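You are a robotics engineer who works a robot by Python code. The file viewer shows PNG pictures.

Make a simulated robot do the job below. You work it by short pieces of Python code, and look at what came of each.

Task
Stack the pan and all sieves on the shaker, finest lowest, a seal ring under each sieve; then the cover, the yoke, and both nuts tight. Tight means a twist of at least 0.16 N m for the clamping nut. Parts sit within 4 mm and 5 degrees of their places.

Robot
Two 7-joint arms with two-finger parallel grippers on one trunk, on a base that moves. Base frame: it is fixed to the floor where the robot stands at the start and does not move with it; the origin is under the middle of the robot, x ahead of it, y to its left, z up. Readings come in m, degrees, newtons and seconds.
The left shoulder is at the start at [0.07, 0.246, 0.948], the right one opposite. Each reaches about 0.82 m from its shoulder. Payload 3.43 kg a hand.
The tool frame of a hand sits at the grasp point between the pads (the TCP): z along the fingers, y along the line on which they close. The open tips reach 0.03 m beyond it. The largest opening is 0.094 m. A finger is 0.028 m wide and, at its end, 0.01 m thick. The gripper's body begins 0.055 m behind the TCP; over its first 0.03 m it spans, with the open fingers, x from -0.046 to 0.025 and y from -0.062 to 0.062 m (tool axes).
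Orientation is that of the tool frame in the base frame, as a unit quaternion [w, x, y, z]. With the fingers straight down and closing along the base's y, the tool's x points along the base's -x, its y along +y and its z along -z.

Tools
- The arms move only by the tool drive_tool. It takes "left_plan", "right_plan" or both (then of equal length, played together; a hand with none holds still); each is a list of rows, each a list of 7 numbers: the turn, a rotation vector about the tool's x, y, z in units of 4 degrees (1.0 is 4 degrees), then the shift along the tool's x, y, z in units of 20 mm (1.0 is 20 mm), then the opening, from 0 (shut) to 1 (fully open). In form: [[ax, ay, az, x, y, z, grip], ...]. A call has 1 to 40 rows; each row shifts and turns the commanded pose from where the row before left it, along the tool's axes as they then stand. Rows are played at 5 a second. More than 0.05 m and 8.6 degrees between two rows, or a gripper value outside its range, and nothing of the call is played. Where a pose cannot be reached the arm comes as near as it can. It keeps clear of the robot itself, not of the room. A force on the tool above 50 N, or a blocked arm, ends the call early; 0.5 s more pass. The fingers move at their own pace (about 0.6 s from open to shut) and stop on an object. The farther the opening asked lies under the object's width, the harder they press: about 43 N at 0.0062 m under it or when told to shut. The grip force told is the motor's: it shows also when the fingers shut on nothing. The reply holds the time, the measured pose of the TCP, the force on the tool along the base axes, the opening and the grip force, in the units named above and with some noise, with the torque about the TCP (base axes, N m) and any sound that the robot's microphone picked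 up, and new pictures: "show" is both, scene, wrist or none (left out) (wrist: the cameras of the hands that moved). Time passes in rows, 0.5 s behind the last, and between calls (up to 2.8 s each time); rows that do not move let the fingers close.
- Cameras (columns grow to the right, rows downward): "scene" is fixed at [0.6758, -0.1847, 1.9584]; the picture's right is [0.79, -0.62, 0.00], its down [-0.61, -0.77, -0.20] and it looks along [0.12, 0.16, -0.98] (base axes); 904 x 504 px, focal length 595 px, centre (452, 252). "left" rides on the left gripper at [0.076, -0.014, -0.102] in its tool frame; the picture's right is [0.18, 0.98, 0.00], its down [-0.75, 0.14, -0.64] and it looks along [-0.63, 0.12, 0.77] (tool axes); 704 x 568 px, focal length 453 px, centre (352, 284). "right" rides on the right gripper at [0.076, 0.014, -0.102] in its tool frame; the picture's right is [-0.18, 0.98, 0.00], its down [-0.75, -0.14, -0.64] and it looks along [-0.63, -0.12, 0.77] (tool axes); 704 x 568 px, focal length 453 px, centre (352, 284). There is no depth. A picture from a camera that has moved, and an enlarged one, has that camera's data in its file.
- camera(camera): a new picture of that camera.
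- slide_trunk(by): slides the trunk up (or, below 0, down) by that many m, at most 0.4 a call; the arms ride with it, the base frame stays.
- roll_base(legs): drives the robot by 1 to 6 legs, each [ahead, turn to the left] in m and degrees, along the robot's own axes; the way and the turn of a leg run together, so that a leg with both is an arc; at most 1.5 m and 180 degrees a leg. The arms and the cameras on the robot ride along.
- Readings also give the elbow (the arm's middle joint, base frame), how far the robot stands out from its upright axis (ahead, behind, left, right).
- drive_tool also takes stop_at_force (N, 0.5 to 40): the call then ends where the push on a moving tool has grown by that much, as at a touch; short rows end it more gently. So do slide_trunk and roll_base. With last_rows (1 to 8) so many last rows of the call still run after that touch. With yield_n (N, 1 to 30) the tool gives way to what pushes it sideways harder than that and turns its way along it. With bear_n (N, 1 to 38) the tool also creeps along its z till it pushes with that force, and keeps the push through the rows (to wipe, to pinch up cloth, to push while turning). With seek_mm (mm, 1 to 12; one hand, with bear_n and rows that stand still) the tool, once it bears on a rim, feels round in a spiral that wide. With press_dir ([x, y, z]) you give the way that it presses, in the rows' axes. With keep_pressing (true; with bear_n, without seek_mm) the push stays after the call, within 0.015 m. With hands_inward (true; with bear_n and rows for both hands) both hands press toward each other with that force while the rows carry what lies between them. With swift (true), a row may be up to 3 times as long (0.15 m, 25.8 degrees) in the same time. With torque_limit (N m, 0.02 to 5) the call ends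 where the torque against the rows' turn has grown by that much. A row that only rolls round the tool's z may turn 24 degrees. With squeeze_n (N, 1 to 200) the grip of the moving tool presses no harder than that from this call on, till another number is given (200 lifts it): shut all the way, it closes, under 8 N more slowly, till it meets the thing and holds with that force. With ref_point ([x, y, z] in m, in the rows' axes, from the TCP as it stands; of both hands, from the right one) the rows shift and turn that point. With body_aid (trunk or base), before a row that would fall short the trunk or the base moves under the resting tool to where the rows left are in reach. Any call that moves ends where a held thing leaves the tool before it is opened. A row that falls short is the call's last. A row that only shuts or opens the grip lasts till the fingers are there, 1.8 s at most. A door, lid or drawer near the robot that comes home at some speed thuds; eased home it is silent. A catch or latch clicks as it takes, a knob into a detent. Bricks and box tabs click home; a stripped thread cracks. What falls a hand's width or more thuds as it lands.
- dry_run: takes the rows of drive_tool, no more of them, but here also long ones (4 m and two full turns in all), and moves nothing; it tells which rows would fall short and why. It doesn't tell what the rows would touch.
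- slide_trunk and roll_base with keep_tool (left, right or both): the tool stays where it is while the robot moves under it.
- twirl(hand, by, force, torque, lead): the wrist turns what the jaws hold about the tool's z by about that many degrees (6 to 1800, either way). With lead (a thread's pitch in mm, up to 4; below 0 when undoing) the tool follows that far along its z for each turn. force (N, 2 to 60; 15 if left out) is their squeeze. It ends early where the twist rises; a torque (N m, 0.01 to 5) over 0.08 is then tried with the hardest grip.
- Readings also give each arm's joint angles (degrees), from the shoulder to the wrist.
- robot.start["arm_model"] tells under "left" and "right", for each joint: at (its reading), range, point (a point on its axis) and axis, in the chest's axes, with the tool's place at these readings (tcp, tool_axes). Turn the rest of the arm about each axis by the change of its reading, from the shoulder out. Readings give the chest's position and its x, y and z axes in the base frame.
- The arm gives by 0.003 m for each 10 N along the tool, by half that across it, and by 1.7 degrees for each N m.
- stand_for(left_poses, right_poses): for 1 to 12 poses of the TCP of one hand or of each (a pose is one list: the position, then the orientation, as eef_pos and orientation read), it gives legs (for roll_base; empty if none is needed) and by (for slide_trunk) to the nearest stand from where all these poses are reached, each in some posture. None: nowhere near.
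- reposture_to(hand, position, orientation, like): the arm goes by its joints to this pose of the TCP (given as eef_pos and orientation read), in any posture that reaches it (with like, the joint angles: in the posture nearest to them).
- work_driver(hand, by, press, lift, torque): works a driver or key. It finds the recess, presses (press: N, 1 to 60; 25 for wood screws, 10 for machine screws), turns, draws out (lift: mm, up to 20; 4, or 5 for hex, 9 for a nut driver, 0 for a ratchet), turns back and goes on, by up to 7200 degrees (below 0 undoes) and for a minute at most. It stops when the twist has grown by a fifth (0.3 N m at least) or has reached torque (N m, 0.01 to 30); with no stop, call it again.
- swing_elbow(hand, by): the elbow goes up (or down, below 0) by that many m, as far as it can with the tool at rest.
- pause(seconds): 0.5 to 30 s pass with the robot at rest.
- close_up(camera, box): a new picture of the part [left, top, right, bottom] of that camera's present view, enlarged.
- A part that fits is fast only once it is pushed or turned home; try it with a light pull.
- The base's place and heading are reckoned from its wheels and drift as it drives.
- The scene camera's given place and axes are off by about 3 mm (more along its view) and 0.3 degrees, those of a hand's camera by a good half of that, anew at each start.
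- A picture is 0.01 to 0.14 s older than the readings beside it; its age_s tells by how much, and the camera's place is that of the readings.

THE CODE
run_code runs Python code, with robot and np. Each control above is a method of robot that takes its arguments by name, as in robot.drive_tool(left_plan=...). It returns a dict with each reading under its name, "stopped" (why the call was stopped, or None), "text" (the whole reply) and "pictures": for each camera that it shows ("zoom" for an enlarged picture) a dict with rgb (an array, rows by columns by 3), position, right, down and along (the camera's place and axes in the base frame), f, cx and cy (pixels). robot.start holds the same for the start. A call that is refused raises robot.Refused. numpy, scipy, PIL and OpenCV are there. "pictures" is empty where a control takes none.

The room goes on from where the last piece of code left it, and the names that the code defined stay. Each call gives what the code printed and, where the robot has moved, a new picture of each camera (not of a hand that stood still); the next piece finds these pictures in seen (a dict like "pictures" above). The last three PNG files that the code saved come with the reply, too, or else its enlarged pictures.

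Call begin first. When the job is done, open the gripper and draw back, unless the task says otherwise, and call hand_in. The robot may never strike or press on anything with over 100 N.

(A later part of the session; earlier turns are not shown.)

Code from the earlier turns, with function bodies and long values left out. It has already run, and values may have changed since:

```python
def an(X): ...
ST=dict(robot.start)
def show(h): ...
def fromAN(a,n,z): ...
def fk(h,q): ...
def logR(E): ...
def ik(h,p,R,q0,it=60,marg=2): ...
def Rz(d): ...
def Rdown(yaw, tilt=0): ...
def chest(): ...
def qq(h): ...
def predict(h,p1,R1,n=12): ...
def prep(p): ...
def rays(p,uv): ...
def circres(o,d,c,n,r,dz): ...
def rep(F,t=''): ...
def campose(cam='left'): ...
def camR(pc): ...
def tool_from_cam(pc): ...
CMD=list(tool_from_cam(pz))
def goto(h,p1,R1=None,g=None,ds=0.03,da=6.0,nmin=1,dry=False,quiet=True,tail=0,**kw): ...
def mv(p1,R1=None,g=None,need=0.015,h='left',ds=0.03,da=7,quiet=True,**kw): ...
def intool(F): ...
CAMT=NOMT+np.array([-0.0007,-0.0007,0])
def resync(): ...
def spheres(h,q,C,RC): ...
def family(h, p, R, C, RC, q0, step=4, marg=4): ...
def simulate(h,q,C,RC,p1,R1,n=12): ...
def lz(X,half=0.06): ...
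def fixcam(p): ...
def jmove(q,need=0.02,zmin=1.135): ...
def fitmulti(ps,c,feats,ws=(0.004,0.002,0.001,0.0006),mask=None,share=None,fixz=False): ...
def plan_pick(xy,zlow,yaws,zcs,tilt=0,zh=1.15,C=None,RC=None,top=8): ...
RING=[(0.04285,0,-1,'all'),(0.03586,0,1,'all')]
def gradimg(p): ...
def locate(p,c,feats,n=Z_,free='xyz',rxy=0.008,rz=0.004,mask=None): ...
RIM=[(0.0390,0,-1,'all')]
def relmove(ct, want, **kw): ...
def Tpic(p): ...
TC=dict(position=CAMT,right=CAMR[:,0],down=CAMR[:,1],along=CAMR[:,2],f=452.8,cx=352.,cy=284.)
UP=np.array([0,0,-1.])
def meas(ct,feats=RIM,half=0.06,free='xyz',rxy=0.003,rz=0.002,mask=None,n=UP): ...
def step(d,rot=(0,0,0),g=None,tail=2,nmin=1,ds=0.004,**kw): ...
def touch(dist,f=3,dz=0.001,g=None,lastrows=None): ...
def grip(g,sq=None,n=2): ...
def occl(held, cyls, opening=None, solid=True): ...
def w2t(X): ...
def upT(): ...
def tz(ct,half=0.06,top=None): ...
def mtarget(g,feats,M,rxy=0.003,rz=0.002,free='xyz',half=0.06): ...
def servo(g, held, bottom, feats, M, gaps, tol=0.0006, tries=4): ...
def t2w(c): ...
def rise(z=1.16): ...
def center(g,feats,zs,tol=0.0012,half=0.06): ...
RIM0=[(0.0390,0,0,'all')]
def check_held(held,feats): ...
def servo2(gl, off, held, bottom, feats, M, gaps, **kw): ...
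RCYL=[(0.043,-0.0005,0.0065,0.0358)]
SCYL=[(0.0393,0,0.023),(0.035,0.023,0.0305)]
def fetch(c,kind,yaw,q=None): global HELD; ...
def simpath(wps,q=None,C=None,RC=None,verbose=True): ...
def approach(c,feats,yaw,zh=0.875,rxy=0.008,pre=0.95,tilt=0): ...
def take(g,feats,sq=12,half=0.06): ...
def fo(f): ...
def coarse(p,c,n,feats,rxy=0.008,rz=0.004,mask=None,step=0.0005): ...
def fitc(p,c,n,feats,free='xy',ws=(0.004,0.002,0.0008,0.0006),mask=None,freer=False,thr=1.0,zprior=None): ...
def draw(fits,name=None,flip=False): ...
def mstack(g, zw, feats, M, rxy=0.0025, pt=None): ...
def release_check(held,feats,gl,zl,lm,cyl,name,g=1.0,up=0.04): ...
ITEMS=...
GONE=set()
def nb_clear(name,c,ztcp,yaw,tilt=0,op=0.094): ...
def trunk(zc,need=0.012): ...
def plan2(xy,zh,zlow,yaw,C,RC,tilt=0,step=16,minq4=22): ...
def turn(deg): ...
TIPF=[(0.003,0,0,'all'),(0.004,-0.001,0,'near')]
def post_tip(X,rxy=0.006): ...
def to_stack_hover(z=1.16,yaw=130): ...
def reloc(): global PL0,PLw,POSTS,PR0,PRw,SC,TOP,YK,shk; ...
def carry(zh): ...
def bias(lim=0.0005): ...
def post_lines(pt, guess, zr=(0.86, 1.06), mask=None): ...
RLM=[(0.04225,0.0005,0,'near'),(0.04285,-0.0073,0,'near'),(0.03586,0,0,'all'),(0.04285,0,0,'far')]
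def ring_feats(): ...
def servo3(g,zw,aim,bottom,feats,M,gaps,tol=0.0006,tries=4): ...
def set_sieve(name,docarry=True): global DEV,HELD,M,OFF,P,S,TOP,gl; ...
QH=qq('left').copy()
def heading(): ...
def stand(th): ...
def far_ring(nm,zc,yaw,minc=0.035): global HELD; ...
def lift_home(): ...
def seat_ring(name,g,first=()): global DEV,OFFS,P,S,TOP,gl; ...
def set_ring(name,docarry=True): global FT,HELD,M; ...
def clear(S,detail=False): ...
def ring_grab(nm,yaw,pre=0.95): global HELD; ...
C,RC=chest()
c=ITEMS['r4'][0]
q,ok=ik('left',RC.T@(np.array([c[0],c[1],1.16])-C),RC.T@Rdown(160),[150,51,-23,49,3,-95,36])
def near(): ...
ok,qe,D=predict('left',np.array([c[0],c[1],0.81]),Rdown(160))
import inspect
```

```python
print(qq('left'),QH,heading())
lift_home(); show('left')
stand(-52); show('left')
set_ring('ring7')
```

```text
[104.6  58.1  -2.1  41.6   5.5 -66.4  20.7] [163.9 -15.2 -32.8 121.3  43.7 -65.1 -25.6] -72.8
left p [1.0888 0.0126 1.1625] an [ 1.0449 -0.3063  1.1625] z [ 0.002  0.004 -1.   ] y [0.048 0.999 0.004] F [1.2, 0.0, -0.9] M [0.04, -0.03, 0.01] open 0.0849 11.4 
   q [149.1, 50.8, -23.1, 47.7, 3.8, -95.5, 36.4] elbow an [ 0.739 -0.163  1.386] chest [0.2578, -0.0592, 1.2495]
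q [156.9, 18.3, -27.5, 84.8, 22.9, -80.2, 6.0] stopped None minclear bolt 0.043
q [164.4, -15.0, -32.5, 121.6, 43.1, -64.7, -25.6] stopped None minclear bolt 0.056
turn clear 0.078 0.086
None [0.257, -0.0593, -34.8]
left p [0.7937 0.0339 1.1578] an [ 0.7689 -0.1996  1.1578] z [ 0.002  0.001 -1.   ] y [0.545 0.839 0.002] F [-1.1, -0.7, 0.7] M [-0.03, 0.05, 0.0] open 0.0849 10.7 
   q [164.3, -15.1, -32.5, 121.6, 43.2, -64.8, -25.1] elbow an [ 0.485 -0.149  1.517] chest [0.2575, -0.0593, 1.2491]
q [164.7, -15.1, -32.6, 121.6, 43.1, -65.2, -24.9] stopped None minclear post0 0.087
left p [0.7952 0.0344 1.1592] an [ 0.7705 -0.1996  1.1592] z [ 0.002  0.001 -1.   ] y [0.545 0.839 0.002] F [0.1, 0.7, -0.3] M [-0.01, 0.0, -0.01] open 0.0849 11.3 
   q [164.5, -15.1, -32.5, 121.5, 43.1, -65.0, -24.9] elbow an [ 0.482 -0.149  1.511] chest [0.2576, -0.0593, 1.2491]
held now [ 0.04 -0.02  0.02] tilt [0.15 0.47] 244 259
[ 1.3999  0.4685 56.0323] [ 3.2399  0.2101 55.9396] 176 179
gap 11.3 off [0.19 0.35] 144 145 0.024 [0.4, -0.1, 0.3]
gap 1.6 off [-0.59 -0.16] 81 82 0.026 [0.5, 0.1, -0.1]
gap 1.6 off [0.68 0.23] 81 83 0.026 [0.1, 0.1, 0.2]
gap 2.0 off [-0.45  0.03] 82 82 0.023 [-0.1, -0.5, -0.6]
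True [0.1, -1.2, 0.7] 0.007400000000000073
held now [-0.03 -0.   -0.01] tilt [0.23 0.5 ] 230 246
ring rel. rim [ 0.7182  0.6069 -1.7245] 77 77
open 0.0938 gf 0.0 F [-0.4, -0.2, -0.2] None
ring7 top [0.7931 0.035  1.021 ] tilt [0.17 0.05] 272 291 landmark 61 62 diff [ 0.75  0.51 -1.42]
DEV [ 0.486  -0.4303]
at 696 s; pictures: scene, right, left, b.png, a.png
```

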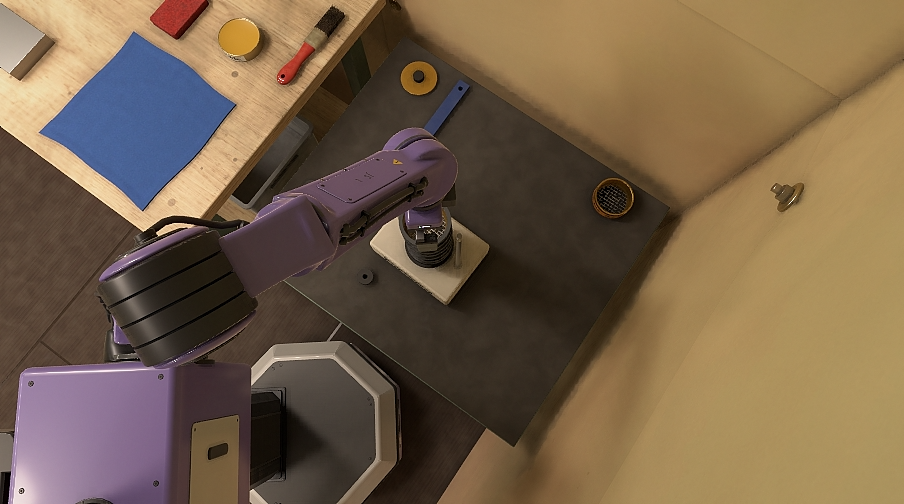

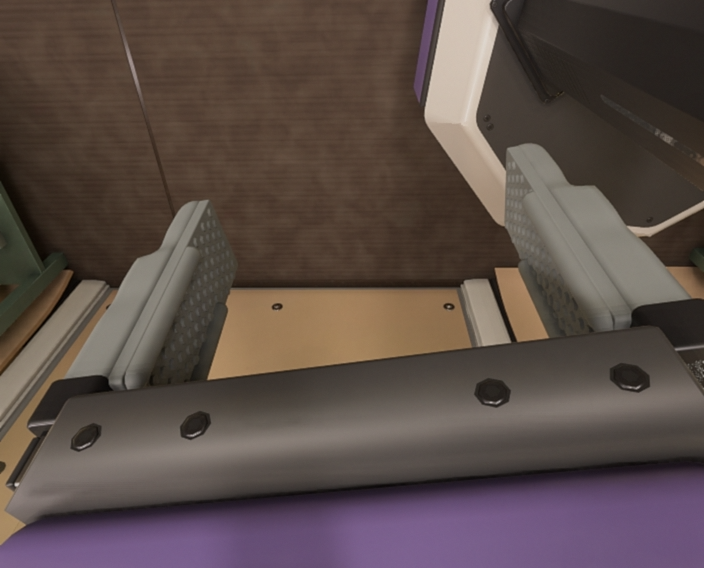

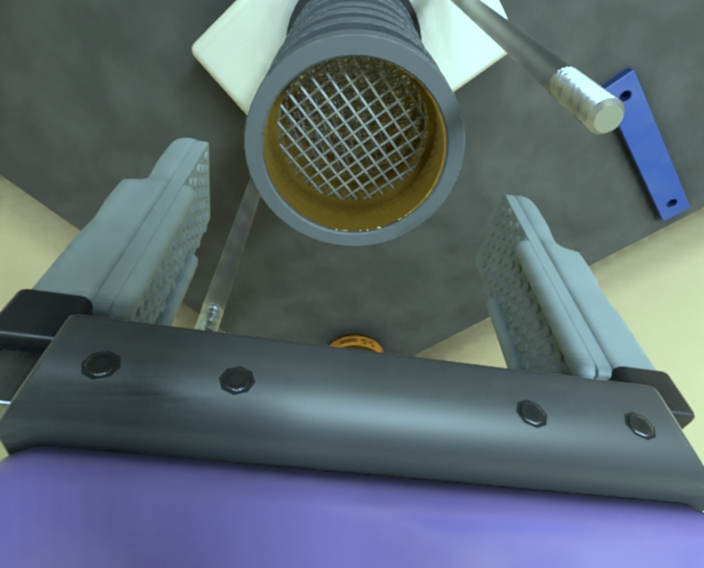

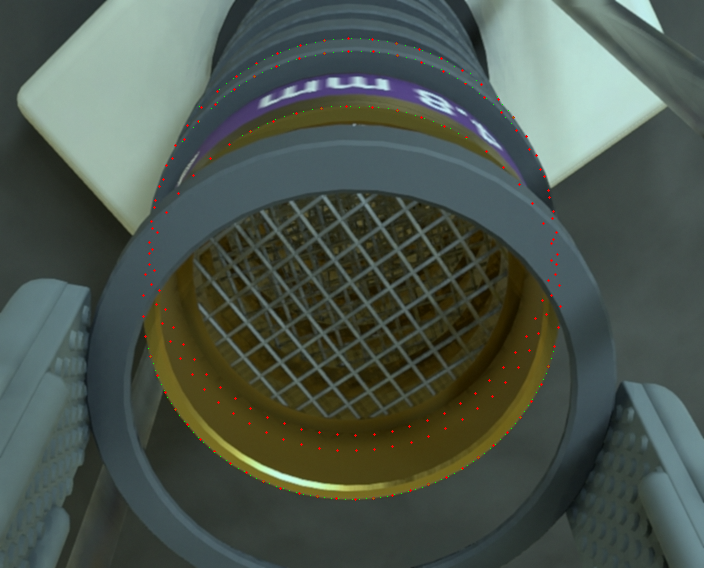

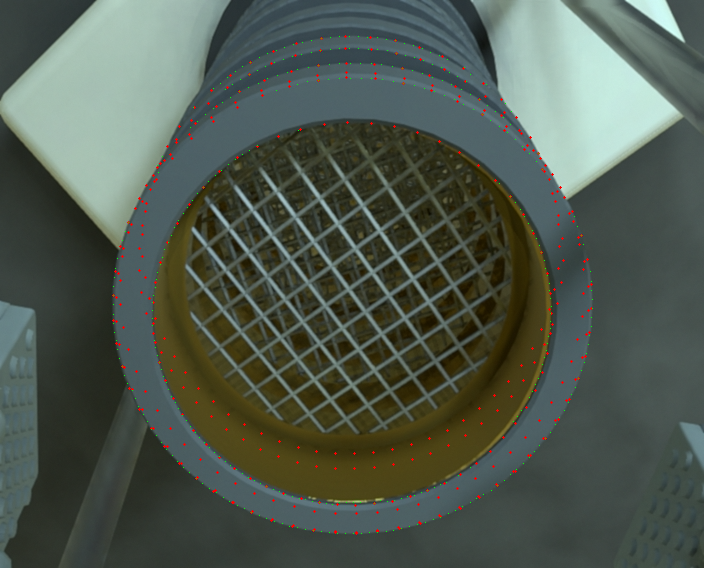

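```python
rise(); show('left')
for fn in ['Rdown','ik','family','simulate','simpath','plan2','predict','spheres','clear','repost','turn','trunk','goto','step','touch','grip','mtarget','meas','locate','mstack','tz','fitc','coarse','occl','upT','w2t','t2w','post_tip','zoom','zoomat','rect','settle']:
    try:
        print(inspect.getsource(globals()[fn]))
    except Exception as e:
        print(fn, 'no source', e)
print(ITEMS,GONE,RIM,RIM0,RING,RLM,SCYL,RCYL,TIPF,UP,CAMT,TC)
```

```text
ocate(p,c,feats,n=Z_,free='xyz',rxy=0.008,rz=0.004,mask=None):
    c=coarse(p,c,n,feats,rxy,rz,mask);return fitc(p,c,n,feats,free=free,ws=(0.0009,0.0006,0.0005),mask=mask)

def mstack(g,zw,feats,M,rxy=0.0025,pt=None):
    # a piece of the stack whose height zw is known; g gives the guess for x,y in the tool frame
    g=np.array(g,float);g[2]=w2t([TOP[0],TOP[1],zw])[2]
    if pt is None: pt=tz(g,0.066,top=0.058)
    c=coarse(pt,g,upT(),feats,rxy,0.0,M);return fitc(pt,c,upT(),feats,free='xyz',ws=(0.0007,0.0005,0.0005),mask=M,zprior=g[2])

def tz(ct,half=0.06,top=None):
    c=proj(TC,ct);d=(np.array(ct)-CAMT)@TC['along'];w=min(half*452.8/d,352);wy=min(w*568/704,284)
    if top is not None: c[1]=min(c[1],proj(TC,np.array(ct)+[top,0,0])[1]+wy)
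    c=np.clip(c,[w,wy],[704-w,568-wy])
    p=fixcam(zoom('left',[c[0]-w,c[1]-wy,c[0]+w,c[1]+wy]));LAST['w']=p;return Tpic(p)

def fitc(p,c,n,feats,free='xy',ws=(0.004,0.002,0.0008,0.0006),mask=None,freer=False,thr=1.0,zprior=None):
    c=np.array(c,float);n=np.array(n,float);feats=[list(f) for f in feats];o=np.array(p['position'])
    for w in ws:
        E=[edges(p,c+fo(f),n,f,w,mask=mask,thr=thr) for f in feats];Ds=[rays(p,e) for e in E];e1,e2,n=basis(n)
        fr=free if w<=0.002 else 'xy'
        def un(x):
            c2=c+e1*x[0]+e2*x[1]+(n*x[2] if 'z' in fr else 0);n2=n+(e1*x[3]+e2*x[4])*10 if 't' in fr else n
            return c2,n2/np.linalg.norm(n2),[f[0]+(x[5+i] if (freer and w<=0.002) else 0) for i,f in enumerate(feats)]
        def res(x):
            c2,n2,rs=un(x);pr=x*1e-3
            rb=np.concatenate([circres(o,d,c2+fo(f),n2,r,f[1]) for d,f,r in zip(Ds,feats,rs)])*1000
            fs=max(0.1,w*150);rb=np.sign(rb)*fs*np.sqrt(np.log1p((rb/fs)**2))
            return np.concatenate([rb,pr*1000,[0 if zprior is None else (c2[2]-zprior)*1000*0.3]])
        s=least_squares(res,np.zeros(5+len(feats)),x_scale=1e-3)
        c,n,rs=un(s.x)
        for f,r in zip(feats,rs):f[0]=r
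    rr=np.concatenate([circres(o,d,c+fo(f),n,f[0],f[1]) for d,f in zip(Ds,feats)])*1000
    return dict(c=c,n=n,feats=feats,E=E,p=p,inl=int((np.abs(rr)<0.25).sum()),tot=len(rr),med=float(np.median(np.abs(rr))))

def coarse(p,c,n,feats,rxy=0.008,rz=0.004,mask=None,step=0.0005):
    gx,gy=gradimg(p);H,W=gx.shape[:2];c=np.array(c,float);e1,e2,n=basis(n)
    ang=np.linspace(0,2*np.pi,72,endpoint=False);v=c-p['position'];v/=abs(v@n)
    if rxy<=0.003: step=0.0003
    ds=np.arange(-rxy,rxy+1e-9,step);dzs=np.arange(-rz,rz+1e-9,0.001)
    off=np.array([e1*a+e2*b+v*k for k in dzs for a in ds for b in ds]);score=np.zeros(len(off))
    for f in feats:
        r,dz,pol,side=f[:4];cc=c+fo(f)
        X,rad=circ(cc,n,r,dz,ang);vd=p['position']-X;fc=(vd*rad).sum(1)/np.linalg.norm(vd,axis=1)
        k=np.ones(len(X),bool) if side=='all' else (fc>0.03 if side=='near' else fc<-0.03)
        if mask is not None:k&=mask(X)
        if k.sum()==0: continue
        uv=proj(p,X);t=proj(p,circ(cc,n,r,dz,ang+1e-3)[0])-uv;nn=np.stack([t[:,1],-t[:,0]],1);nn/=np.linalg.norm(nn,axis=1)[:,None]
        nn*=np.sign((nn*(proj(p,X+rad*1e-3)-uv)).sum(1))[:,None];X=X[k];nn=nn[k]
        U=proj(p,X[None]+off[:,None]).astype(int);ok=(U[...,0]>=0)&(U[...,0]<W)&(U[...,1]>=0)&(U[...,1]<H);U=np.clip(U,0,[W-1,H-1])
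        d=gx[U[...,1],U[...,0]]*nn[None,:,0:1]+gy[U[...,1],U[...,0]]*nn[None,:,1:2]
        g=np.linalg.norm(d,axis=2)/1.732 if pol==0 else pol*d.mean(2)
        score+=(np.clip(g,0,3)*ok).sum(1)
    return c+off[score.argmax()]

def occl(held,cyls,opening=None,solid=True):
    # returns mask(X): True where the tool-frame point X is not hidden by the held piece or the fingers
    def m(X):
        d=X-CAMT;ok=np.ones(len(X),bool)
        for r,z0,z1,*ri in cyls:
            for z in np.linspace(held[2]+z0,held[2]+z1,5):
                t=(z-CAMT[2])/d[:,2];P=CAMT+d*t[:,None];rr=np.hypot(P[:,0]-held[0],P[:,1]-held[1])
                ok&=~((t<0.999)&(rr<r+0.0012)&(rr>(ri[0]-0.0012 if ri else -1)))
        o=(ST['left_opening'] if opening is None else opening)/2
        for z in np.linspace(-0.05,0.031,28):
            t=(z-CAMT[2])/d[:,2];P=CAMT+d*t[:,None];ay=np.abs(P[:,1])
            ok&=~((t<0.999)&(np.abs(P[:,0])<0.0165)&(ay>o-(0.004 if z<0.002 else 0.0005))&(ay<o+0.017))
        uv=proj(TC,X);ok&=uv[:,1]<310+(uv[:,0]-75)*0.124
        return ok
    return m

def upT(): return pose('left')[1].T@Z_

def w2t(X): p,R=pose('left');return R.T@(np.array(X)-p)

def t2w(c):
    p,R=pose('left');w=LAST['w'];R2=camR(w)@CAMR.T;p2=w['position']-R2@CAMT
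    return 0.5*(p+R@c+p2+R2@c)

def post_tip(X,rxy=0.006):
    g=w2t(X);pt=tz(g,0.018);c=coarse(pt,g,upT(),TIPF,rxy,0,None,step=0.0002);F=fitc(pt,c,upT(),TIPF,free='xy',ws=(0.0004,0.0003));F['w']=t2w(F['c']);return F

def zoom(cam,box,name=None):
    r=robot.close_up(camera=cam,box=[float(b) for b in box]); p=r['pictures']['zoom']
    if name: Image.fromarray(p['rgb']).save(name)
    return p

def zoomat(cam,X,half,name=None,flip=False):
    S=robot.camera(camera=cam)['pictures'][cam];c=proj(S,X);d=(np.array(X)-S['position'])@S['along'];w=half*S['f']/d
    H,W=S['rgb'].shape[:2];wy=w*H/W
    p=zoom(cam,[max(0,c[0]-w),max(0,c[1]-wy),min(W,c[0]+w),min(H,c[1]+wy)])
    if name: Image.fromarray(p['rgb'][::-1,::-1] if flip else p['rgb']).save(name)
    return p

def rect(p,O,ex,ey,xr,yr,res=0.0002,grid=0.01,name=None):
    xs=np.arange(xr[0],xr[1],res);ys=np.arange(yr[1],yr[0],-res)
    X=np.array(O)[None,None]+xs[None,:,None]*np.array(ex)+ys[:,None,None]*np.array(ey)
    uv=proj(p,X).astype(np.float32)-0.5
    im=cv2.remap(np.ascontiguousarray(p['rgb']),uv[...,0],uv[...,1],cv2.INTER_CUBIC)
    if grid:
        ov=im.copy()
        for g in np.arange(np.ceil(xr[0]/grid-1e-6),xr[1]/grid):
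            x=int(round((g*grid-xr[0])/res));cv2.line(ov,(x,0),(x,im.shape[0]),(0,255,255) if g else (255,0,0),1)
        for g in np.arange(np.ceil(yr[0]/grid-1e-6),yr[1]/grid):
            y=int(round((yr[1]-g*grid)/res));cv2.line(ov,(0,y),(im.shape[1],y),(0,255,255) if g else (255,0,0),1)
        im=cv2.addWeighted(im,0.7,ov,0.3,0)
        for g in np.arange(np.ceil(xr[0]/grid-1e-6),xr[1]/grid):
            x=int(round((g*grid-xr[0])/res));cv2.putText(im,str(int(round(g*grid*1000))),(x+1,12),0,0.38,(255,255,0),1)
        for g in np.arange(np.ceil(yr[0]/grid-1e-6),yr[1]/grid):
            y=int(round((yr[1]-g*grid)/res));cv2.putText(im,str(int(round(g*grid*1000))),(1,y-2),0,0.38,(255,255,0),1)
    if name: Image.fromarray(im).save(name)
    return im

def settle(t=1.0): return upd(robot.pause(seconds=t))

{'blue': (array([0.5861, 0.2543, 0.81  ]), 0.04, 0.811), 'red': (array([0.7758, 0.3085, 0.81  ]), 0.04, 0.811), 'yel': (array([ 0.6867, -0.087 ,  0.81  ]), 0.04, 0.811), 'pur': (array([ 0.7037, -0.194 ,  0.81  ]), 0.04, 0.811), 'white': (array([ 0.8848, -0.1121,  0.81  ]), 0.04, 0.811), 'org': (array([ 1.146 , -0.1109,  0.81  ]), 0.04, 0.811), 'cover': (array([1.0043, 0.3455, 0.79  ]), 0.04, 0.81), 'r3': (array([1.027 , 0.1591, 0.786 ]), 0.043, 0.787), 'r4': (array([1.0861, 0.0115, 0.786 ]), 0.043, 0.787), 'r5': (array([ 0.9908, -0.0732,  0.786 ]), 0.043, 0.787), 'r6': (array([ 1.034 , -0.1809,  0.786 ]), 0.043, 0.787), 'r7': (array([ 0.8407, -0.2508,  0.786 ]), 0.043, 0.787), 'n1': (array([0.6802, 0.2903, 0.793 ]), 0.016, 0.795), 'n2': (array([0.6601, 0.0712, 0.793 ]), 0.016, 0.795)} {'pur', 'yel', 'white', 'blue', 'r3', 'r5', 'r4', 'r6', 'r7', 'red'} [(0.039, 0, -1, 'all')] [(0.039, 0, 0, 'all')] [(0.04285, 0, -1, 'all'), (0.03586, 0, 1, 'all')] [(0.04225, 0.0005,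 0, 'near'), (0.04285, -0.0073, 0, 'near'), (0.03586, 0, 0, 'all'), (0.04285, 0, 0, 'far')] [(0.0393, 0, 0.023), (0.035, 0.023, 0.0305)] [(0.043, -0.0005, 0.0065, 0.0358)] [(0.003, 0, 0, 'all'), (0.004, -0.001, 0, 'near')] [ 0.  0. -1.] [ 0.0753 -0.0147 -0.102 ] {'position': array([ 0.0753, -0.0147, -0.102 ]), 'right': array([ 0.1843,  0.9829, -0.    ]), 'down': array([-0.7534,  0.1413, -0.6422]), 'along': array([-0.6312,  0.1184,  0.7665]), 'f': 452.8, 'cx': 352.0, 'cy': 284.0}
at 698 s; pictures: scene, left
```

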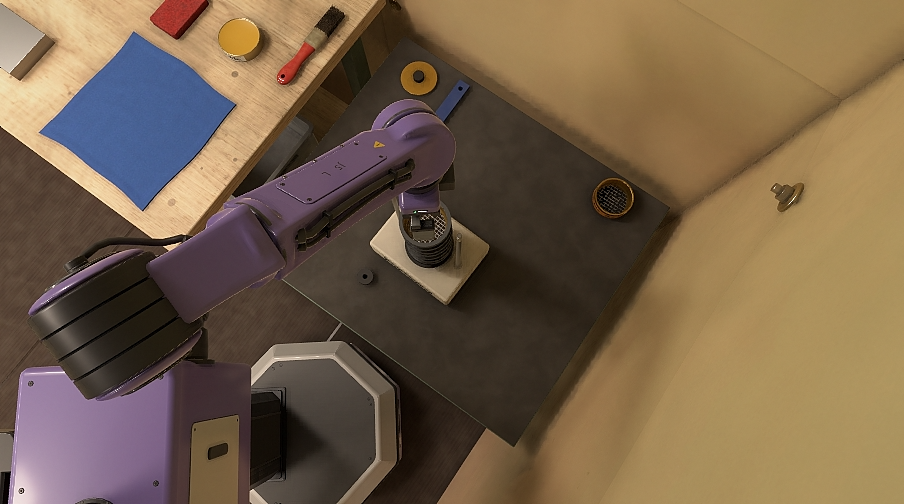

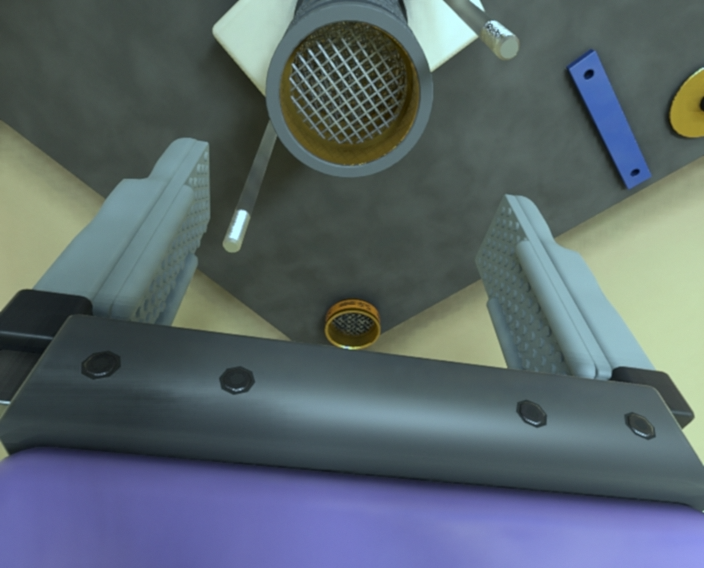

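```python
import time
t0=time.time()
C0,RC0=chest();B=np.array([*ST['robot x, y, heading'][:2],0]);print(heading(),ST['trunk travel left (down, up)'],C0,an(B))
ORG=np.array([1.147,-0.111,0.802])
def CRC(th,zc):
    d=th-heading();C,RC=chest();B=np.array([*ST['robot x, y, heading'][:2],0])
    C=B+Rz(d)@(C-B);C[2]=zc;return C,Rz(d)@RC
res=[]
for th in (-66,-73):
  for zc in (1.10,1.15,1.20):
    C,RC=CRC(th,zc)
    for yaw in (135,155,175):
      for tilt in (-15,-22,-30):
        R=Rdown(yaw,tilt);p=ORG-0.021*R[:,2]
        q,ok=ik('left',RC.T@(p-C),RC.T@R,[100,58,-2,41,5,-50,20],marg=4)
        if not ok: continue
        fam=family('left',p,R,C,RC,q,step=20)
        if not fam: continue
        ms=[min(v for k,v in clear(spheres('left',f,C,RC),True).items() if k!='table') for f in fam];i=int(np.argmax(ms))
        d=clear(spheres('left',fam[i],C,RC),True)
        res.append((th,zc,yaw,tilt,round(ms[i],3),min(d,key=d.get),fam[i].round(0)))
for r in res: print(r)
print(time.time()-t0)
```

```text
-51.9 [-0.829, 0.011] [ 0.2574 -0.0592  1.2492] [ 0.2284 -0.1318  0.    ]
(-66, 1.1, 135, -22, np.float64(0.0), 'post1', array([ 83.,  17., -77.,  38., 119., -71., -19.]))
(-66, 1.1, 135, -30, np.float64(0.022), 'post1', array([ 78.,   9., -86.,  52., 140., -70., -30.]))
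(-66, 1.1, 155, -22, np.float64(0.018), 'post1', array([ 80.,  13., -87.,  40., 120., -71.,   6.]))
(-66, 1.1, 155, -30, np.float64(0.046), 'post1', array([ 77.,   5., -89.,  54., 128., -63.,  -5.]))
(-66, 1.1, 175, -22, np.float64(0.018), 'post1', array([ 79.,  14., -88.,  33., 110., -71.,  35.]))
(-66, 1.1, 175, -30, np.float64(0.054), 'table', array([ 79.,   5., -86.,  48., 107., -59.,  26.]))
(-66, 1.15, 135, -22, np.float64(-0.001), 'post1', array([ 78.,  50.,  71.,  28., -51., -57.,  11.]))
(-66, 1.15, 135, -30, np.float64(0.013), 'post1', array([ 98.,  50.,  23.,  45., -23., -31.,  -0.]))
(-66, 1.15, 155, -22, np.float64(-0.001), 'post1', array([ 77.,  17., -76.,  30., 108., -62.,   7.]))
(-66, 1.15, 155, -30, np.float64(0.033), 'post1', array([ 77.,   8., -78.,  47., 118., -53.,  -8.]))
(-66, 1.15, 175, -22, np.float64(-0.018), 'post1', array([ 73.,  22., -92.,  17., 112., -67.,  43.]))
(-66, 1.15, 175, -30, np.float64(0.039), 'post1', array([ 77.,   9., -76.,  40.,  94., -51.,  29.]))
(-66, 1.2, 135, -30, np.float64(0.008), 'post0', array([ 76.,  51.,  58.,  34., -45., -35.,   4.]))
(-66, 1.2, 155, -30, np.float64(0.011), 'post1', array([ 69.,  12., -82.,  36., 122., -49.,  -3.]))
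(-66, 1.2, 175, -30, np.float64(0.007), 'post1', array([ 69.,  16., -82.,  25.,  97., -50.,  39.]))
(-73, 1.1, 135, -15, np.float64(0.005), 'post1', array([ 80.,  27., -83.,  33., 125., -82., -12.]))
(-73, 1.1, 135, -22, np.float64(0.034), 'wallB', array([ 80.,  20., -83.,  49., 132., -77., -25.]))
(-73, 1.1, 135, -30, np.float64(0.039), 'wallB', array([ 88.,  17., -70.,  60., 125., -63., -43.]))
(-73, 1.1, 155, -15, np.float64(0.019), 'post1', array([ 83.,  25., -78.,  36., 111., -77.,   8.]))
(-73, 1.1, 155, -22, np.float64(0.053), 'table', array([ 82.,  16., -81.,  51., 119., -70.,  -4.]))
(-73, 1.1, 155, -30, np.float64(0.059), 'table', array([ 95.,  15., -61.,  62., 100., -46., -22.]))
(-73, 1.1, 175, -15, np.float64(0.018), 'post1', array([ 80.,  25., -86.,  31., 115., -80.,  35.]))
(-73, 1.1, 175, -22, np.float64(0.053), 'table', array([ 87.,  17., -71.,  47.,  94., -62.,  23.]))
(-73, 1.1, 175, -30, np.float64(0.054), 'table', array([ 95.,  14., -59.,  57.,  76., -42.,  15.]))
(-73, 1.15, 135, -15, np.float64(-0.025), 'post1', array([ 76.,  34., -73.,  21., 114., -74., -10.]))
(-73, 1.15, 135, -22, np.float64(0.021), 'post1', array([ 73.,  22., -83.,  42., 136., -73., -24.]))
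(-73, 1.15, 135, -30, np.float64(0.038), 'post1', array([ 75.,  17., -78.,  54., 141., -66., -38.]))
(-73, 1.15, 155, -15, np.float64(-0.006), 'post1', array([ 75.,  30., -79.,  25., 115., -73.,  11.]))
(-73, 1.15, 155, -22, np.float64(0.04), 'post1', array([ 75.,  19., -81.,  44., 122., -66.,  -2.]))
(-73, 1.15, 155, -30, np.float64(0.059), 'table', array([ 81.,  14., -69.,  56., 117., -50., -19.]))
(-73, 1.15, 175, -15, np.float64(-0.023), 'post1', array([ 75.,  34., -76.,  14., 103., -73.,  41.]))
(-73, 1.15, 175, -22, np.float64(0.044), 'post1', array([ 75.,  19., -82.,  40., 111., -65.,  27.]))
(-73, 1.15, 175, -30, np.float64(0.054), 'table', array([ 87.,  16., -59.,  52.,  79., -40.,  17.]))
(-73, 1.2, 135, -22, np.float64(-0.004), 'post1', array([ 53.,  58., 119.,  30., -79., -58.,  11.]))
(-73, 1.2, 135, -30, np.float64(0.024), 'post1', array([ 82.,  64.,  49.,  45., -45., -29.,   5.]))
(-73, 1.2, 155, -22, np.float64(0.015), 'post1', array([ 71.,  24., -72.,  33., 113., -57.,  -0.]))
(-73, 1.2, 155, -30, np.float64(0.046), 'post1', array([ 73.,  16., -71.,  48., 121., -47., -16.]))
(-73, 1.2, 175, -22, np.float64(0.011), 'post1', array([ 70.,  26., -74.,  25., 100., -58.,  33.]))
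(-73, 1.2, 175, -30, np.float64(0.054), 'table', array([ 72.,  16., -71.,  42.,  98., -45.,  22.]))
2.4013822078704834
at 698 s; pictures: none, as the robot has not moved
```

```python
YW,TL=160,-27;RO=Rdown(YW,TL);PG=ORG-0.021*RO[:,2]
C,RC=CRC(-73,1.15)
q,ok=ik('left',RC.T@(PG-C),RC.T@RO,[81,14,-69,56,110,-50,-10],marg=4)
fam=family('left',PG,RO,C,RC,q,step=12)
DN=fromAN(0.985,-0.375,0.802);PD=DN-0.021*RO[:,2]
for f in fam:
    d=clear(spheres('left',f,C,RC),True);d.pop('table')
    if min(d.values())<0.025: continue
    print('---',f.round(0),min(d,key=d.get),round(min(d.values()),3))
    a=simpath([(PG+[0,0,0.05],RO),(PD+[0,0,0.05],RO),(PD,RO),(PD+[0,0,0.08],RO),(DN+[0,0,0.09],Rdown(YW)),(DN+[0,0,0.024],Rdown(YW))],f,C,RC,verbose=False);print('   regrasp',a[:3],a[3].round(0))
    b=simpath([(PG+[0,0,0.05],RO),(PD+[0,0,0.10],RO),(np.array([PD[0],PD[1],1.06]),Rdown(YW,-10))],f,C,RC,verbose=False);print('   up',b[:3],b[3].round(0))
    C2,RC2=CRC(-73,1.25);qh=b[3]
    zs=[(C2+RC2@fk('left',QH+(qh-QH)*s)[0])[2] for s in np.linspace(0,1,15)];cs=[clear(spheres('left',QH+(qh-QH)*s,C2,RC2)) for s in np.linspace(0,1,15)]
    print('   jmove zmin %.3f clear %.3f'%(min(zs),min(cs)))
```

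```text
--- [  55.   16. -112.   52.  160.  -76.   13.] post1 0.032
   regrasp (True, np.float64(0.03296072734772476), np.float64(1.0)) [  67.   14.  -95.   58.  148. -106.   15.]
   up (True, np.float64(0.03296072734772476), np.float64(1.0)) [  86.    7. -110.   77.  148. -125.   16.]
   jmove zmin 1.134 clear 0.087
--- [  58.   15. -108.   52.  156.  -74.   11.] post1 0.037
   regrasp (True, np.float64(0.03766371548149201), np.float64(1.0)) [  67.   14.  -95.   58.  148. -106.   15.]
   up (True, np.float64(0.03815230663166823), np.float64(4.163177732093715)) [  88.    6. -109.   77.  144. -123.   15.]
   jmove zmin 1.135 clear 0.089
--- [  62.   14. -102.   52.  148.  -71.    7.] post1 0.045
   regrasp (True, np.float64(0.04300538016713354), np.float64(6.359140142798509)) [  70.   14.  -91.   58.  141. -102.   12.]
   up (True, np.float64(0.04634933967320004), np.float64(11.455284025118857)) [  92.    5. -104.   77.  135. -117.   11.]
   jmove zmin 1.137 clear 0.092
--- [ 66.  13. -95.  52. 140. -67.   4.] post1 0.051
   regrasp (True, np.float64(0.04825245251136295), np.float64(12.79570282940449)) [ 74.  14. -85.  58. 132. -98.   9.]
   up (True, np.float64(0.05267435096389815), np.float64(16.512507225099505)) [  96.    4.  -99.   77.  127. -111.    7.]
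   jmove zmin 1.140 clear 0.092
--- [ 70.  13. -89.  52. 133. -64.   0.] post1 0.056
   regrasp (True, np.float64(0.0494739903014484), np.float64(16.479267943368743)) [ 78.  14. -80.  58. 124. -93.   7.]
   up (True, np.float64(0.05365051023976465), np.float64(16.326946362992345)) [ 101.    4.  -94.   77.  118. -106.    5.]
   jmove zmin 1.143 clear 0.092
--- [ 74.  13. -82.  52. 125. -60.  -2.] post1 0.058
   regrasp (True, np.float64(0.04947493818847072), np.float64(17.081773372012446)) [ 82.  15. -74.  58. 115. -89.   5.]
   up (True, np.float64(0.05365258556913734), np.float64(16.7788754809592)) [ 106.    3.  -89.   77.  110. -100.    3.]
   jmove zmin 1.146 clear 0.092
--- [ 78.  14. -76.  52. 117. -56.  -5.] post1 0.059
   regrasp (True, np.float64(0.0481736552832233), np.float64(18.38195310515824)) [ 86.  16. -69.  58. 107. -84.   3.]
   up (True, np.float64(0.053654630474222156), np.float64(17.9083000447069)) [110.   4. -84.  77. 102. -95.   1.]
   jmove zmin 1.149 clear 0.092
--- [ 81.  15. -69.  52. 108. -52.  -7.] post1 0.057
   regrasp (True, np.float64(0.04589434930030331), np.float64(20.432148413888783)) [ 90.  18. -63.  58.  98. -80.   2.]
   up (True, np.float64(0.05365701170642957), np.float64(19.761550571558438)) [115.   4. -79.  77.  93. -90.   1.]
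   jmove zmin 1.152 clear 0.092
--- [ 85.  17. -63.  52. 100. -48.  -8.] post1 0.054
   regrasp (True, np.float64(0.04376168865776722), np.float64(23.305223481773986)) [ 93.  20. -58.  58.  90. -76.   2.]
   up (True, np.float64(0.05365681504785126), np.float64(22.39520368930722)) [120.   5. -74.  77.  85. -85.   1.]
   jmove zmin 1.155 clear 0.091
--- [ 88.  19. -57.  52.  91. -44.  -8.] post1 0.05
   regrasp (True, np.float64(0.04183231391940055), np.float64(27.093780164735477)) [ 97.  22. -53.  58.  82. -72.   2.]
   up (True, np.float64(0.05082216640145093), np.float64(25.571252420127625)) [124.   7. -70.  77.  77. -81.   2.]
   jmove zmin 1.157 clear 0.087
--- [ 92.  21. -51.  52.  82. -41.  -8.] post1 0.045
   regrasp (True, np.float64(0.040154003739291955), np.float64(31.832367685824185)) [100.  24. -49.  58.  74. -69.   3.]
   up (True, np.float64(0.046585410644258765), np.float64(28.42420018994276)) [128.   8. -66.  77.  70. -77.   3.]
   jmove zmin 1.159 clear 0.085
--- [ 94.  23. -46.  52.  73. -37.  -7.] post1 0.041
   regrasp (True, np.float64(0.03562057807698081), np.float64(36.40506334555774)) [102.  26. -45.  58.  66. -67.   4.]
   up (True, np.float64(0.04240264111511373), np.float64(31.07090109375451)) [132.  10. -62.  77.  63. -74.   5.]
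   jmove zmin 1.159 clear 0.082
--- [ 97.  26. -41.  52.  63. -35.  -5.] post1 0.037
   regrasp (True, np.float64(0.031069538598583125), np.float64(40.018510010237094)) [104.  28. -41.  58.  59. -64.   6.]
   up (True, np.float64(0.038383435172305136), np.float64(33.62435517064143)) [135.  12. -58.  77.  55. -71.   7.]
   jmove zmin 1.159 clear 0.080
--- [ 99.  28. -36.  52.  53. -32.  -2.] post1 0.033
   regrasp (True, np.float64(0.02971343412402905), np.float64(37.759769112776326)) [107.  31. -37.  58.  51. -62.   8.]
   up (True, np.float64(0.03460736472308874), np.float64(31.510378678050245)) [138.  14. -54.  77.  48. -69.   9.]
   jmove zmin 1.159 clear 0.079
--- [101.  30. -31.  52.  43. -30.   2.] post1 0.029
   regrasp (True, np.float64(0.02907145709682653), np.float64(35.67887477254274)) [109.  34. -33.  58.  44. -61.  10.]
   up (True, np.float64(0.031114011846091413), np.float64(28.254899022905505)) [142.  17. -51.  77.  41. -67.  12.]
   jmove zmin 1.159 clear 0.078
--- [102.  33. -27.  52.  34. -29.   6.] post1 0.026
   regrasp (True, np.float64(0.02790673082005962), np.float64(34.10417910982508)) [111.  36. -28.  58.  35. -59.  13.]
   up (True, np.float64(0.02790673082005962), np.float64(25.080486856369333)) [145.  19. -47.  77.  33. -66.  16.]
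   jmove zmin 1.159 clear 0.077
at 698 s; pictures: none, as the robot has not moved
```

```python
stand(-73); print(heading())
jmove([110,4,-84,77,102,-95,1]); show('left')
mv([PD[0],PD[1],1.08],Rdown(YW,-15),g=1.0,need=0.025); show('left')
trunk(1.15,need=0.025); show('left')
mv(PD+[0,0,0.09],RO,need=0.025,ds=0.02,tail=2); show('left')
print(clear(spheres('left',qq('left'),*chest()),True))
```

```text
turn clear 0.077 0.085
None [0.2597, -0.0577, -55.7]
-72.7
q [114.8, 4.6, -78.9, 77.1, 93.5, -90.1, 0.6] stopped None minclear bolt 0.096
left p [ 1.0422 -0.0667  1.1534] an [ 0.9772 -0.3685  1.1534] z [ 0.157 -0.01  -0.988] y [ 0.054  0.999 -0.002] F [-0.5, 0.5, -0.4] M [-0.01, -0.02, -0.04] open 0.0938 0.0 
   q [114.8, 4.6, -78.9, 77.1, 93.5, -90.1, 0.6] elbow an [ 0.612 -0.361  1.364] chest [0.2585, -0.0588, 1.249]
left p [ 1.0441 -0.0675  1.0806] an [ 0.9787 -0.3698  1.0806] z [ 0.261 -0.019 -0.965] y [ 0.055  0.998 -0.005] F [0.6, 0.4, 0.3] M [0.03, 0.01, -0.03] open 0.0938 0.1 
   q [106.5, 1.2, -76.0, 85.4, 102.0, -76.5, -11.2] elbow an [ 0.6   -0.383  1.326] chest [0.2598, -0.0581, 1.2514]
left p [ 1.0433 -0.0686  0.9789] an [ 0.9777 -0.3706  0.9789] z [ 0.261 -0.019 -0.965] y [ 0.055  0.998 -0.005] F [-0.5, -0.9, 0.7] M [-0.01, -0.02, 0.0] open 0.0938 0.0 
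   q [106.4, 1.1, -76.5, 85.4, 102.4, -77.0, -11.0] elbow an [ 0.6   -0.383  1.223] chest [0.2591, -0.0585, 1.1485]
left p [ 1.0414 -0.0699  0.9108] an [ 0.9755 -0.3713  0.9108] z [ 0.458 -0.019 -0.889] y [0.054 0.999 0.007] F [0.1, -0.3, 0.7] M [-0.02, -0.01, 0.01] open 0.0938 0.0 
   q [98.7, -4.0, -71.0, 95.0, 118.3, -58.5, -30.3] elbow an [ 0.581 -0.399  1.187] chest [0.2582, -0.0589, 1.1504]
{'post0': np.float64(0.18522867437853627), 'post1': np.float64(0.0583429978492683), 'wallR': np.float64(0.10426234492745223), 'wallB': np.float64(0.142291095504561), 'frame': np.float64(0.35425318221577556), 'bench': np.float64(0.3051353116971642), 'table': np.float64(0.13980884560060772), 'stack': np.float64(0.09766333411582892), 'bolt': np.float64(0.2578611453868461)}
at 708 s; pictures: scene, right, left
```

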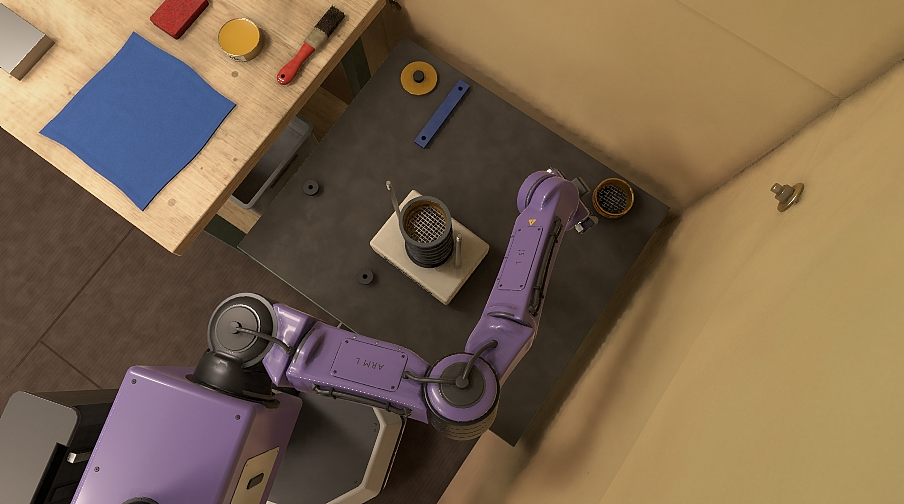

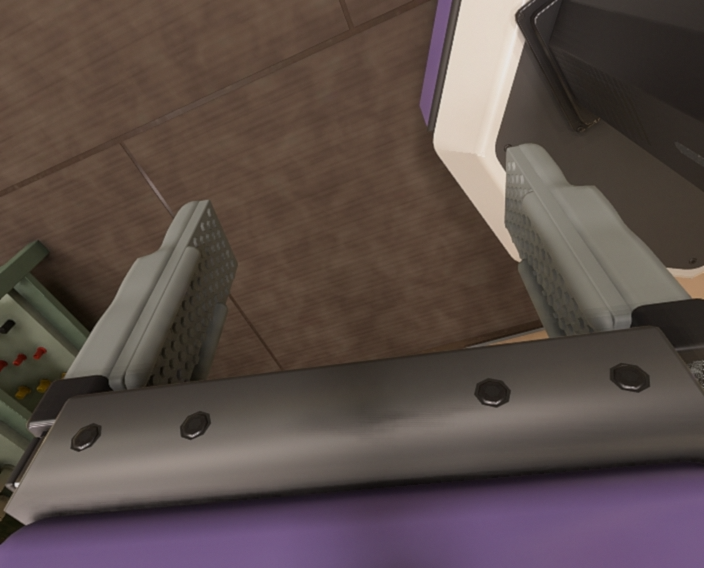

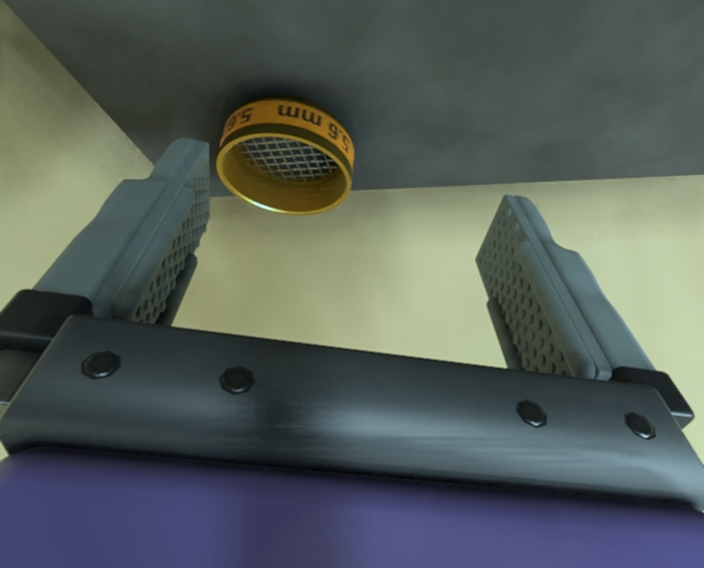

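```python
mv(PG-0.05*RO[:,2]+[0,0,0.005],RO,need=0.025,ds=0.02,tail=2); show('left')
print({k:round(float(v),3) for k,v in clear(spheres('left',qq('left'),*chest()),True).items()})
c=np.array([ORG[0],ORG[1],0.810])
F=locate(tz(w2t(c),0.065),w2t(c),RIM0,n=upT(),free='xyz',rxy=0.008,rz=0.004,mask=occl(np.zeros(3),[]));print('found',t2w(F['c']),F['c']*1e3,F['inl'],F['tot'],'%.3f'%F['med']);draw(F,'a.png')
```

```text
left p [ 1.1139 -0.1083  0.8703] an [ 1.0336 -0.4292  0.8703] z [ 0.456 -0.02  -0.89 ] y [0.054 0.999 0.005] F [1.2, -0.3, -0.4] M [-0.02, 0.02, 0.01] open 0.0938 0.0 
   q [90.9, 7.0, -70.1, 68.5, 108.9, -54.7, -13.8] elbow an [ 0.629 -0.377  1.141] chest [0.2582, -0.0589, 1.1453]
{'post0': 0.188, 'post1': 0.083, 'wallR': 0.072, 'wallB': 0.085, 'frame': 0.397, 'bench': 0.302, 'table': 0.099, 'stack': 0.13, 'bolt': 0.258}
found [ 1.1521 -0.1064  0.8102] [-7.0248  4.0384 71.5348] 149 149 0.051
at 709 s; pictures: scene, left, a.png
```

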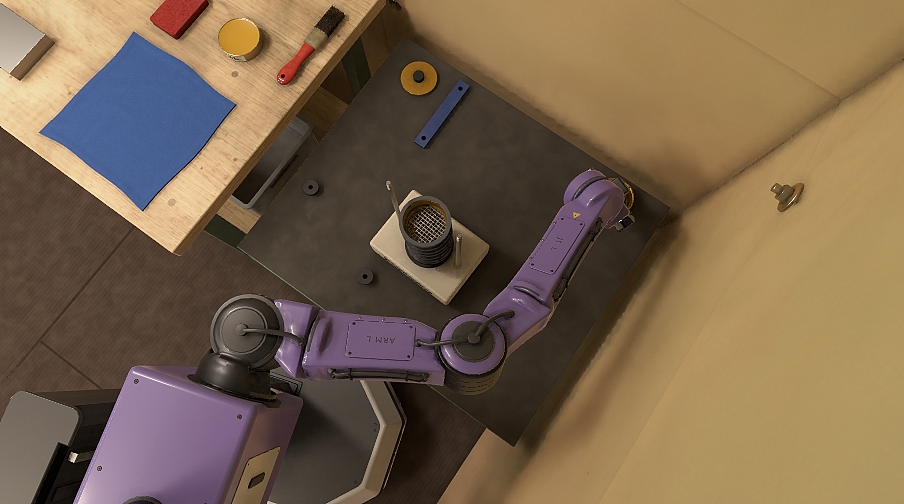

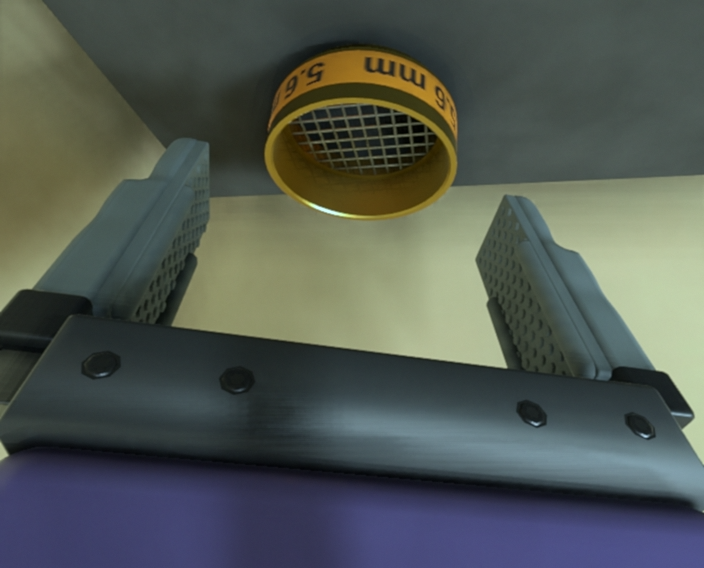

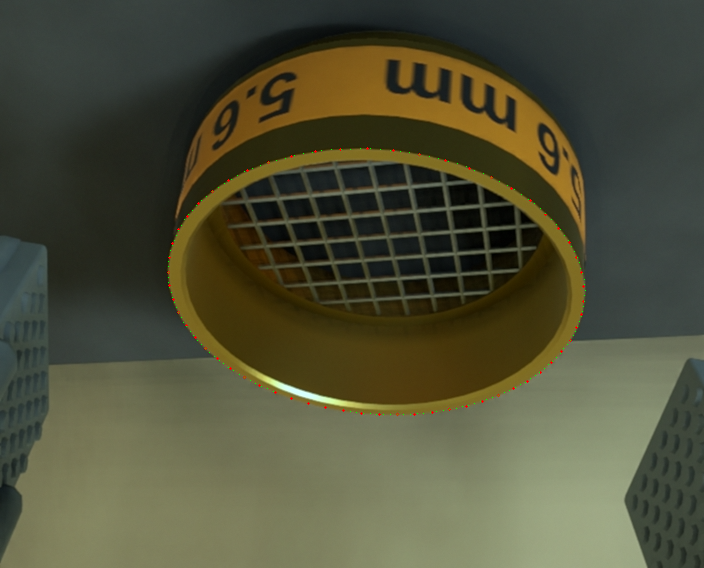

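```python
g=F['c'];aim=np.array([0,0.0004,0.021])+0.008*upT();print(aim)
for back in (0.03,0.0,0.0):
    d=g-aim-np.array([0,0,back])
    if np.linalg.norm(d)<0.0012: break
    mv(CMD[0]+CMD[1]@d,need=0.012,ds=0.01,tail=2)
    F=locate(tz(g-d,0.065),g-d,RIM0,n=upT(),free='xyz',rxy=0.003,rz=0.002,mask=occl(np.zeros(3),[]));g=F['c']
    print(t2w(g),g*1e3,F['inl'],F['tot'],ST['left_contact_force'])
draw(F,'a.png');show('left')
print({k:round(float(v),3) for k,v in clear(spheres('left',qq('left'),*chest()),True).items()})
```

```text
[-0.0037  0.0004  0.0139]
[ 1.1518 -0.1066  0.8108] [-3.3837  1.9613 42.3617] 144 147 [0.0, 0.5, 0.0]
[ 1.1522 -0.1061  0.8107] [-2.6864 -1.3017 14.814 ] 149 151 [-0.4, 0.5, -0.9]
[ 1.1518 -0.1067  0.8106] [-2.9015  0.8263 14.5061] 139 148 [0.1, -0.1, 0.3]
left p [ 1.143  -0.107   0.8224] an [ 1.0618 -0.4365  0.8224] z [ 0.458 -0.023 -0.888] y [0.057 0.998 0.004] F [0.1, -0.1, 0.3] M [-0.03, -0.03, 0.03] open 0.0938 0.0 
   q [81.5, 16.0, -69.4, 50.7, 107.8, -52.0, -6.3] elbow an [ 0.669 -0.348  1.099] chest [0.2585, -0.0584, 1.1496]
{'post0': 0.156, 'post1': 0.052, 'wallR': 0.065, 'wallB': 0.056, 'frame': 0.421, 'bench': 0.304, 'table': 0.051, 'stack': 0.089, 'bolt': 0.292}
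at 713 s; pictures: scene, left, a.png
```

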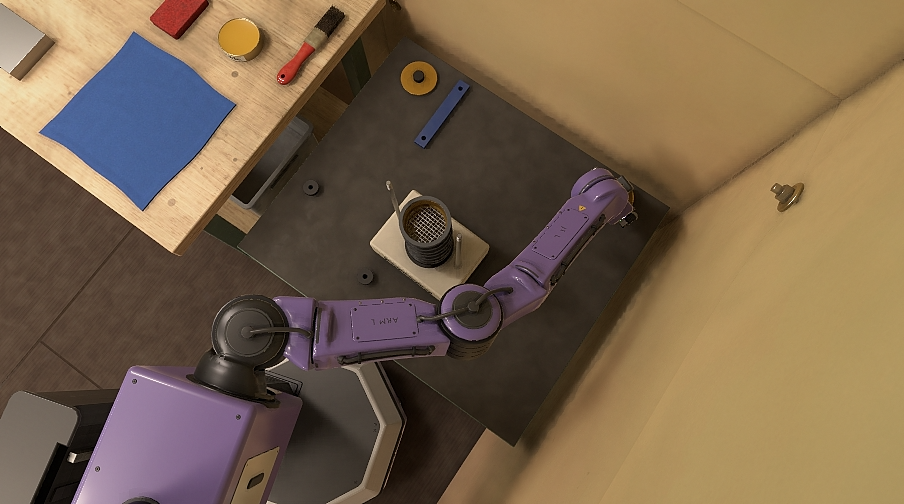

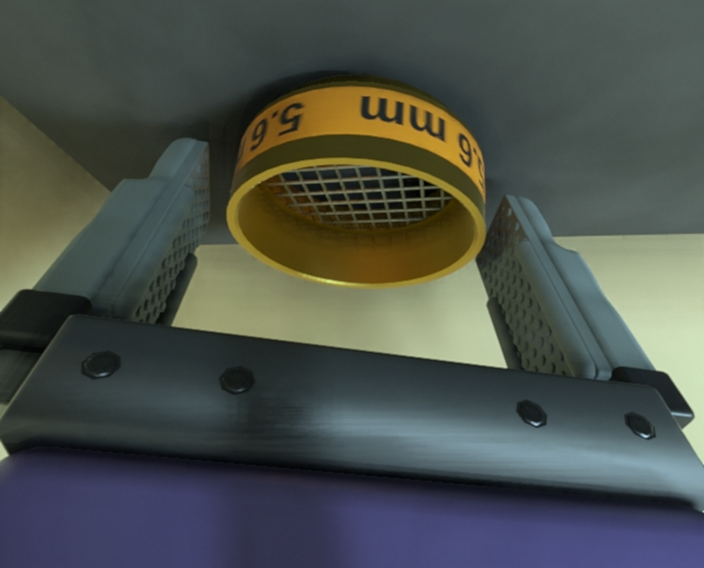

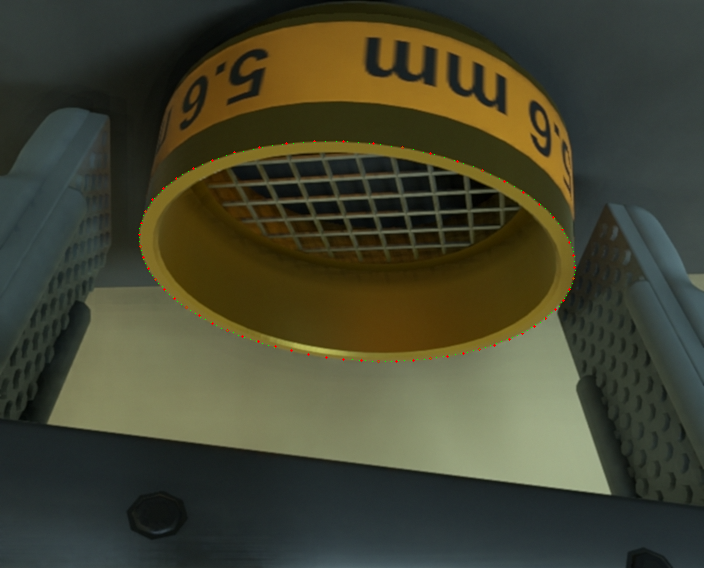

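```python
zg=CMD[0][2];grip(0,15,n=4)
mv(CMD[0]+[-0.005,0,0.02],ds=0.007,tail=4,need=0.012);print('weight',ST['left_mean force'],ST['left_opening'])
F=locate(tz(g,0.065),g,RIM0,n=upT(),free='xyzt',rxy=0.003,rz=0.002,mask=occl(np.zeros(3),[]));print(F['c']*1e3,np.degrees(F['n']-upT()).round(2),F['inl'],F['tot']);draw(F,'a.png');GONE.add('org')
```

```text
open 0.0769 gf 13.0 F [-0.3, 0.9, 0.8] None
weight [0.03, 0.1, -0.72] 0.0769
[-2.8085  0.5202 13.846 ] [-0.06  0.04  0.03] 123 127
at 717 s; pictures: scene, left, a.png
```

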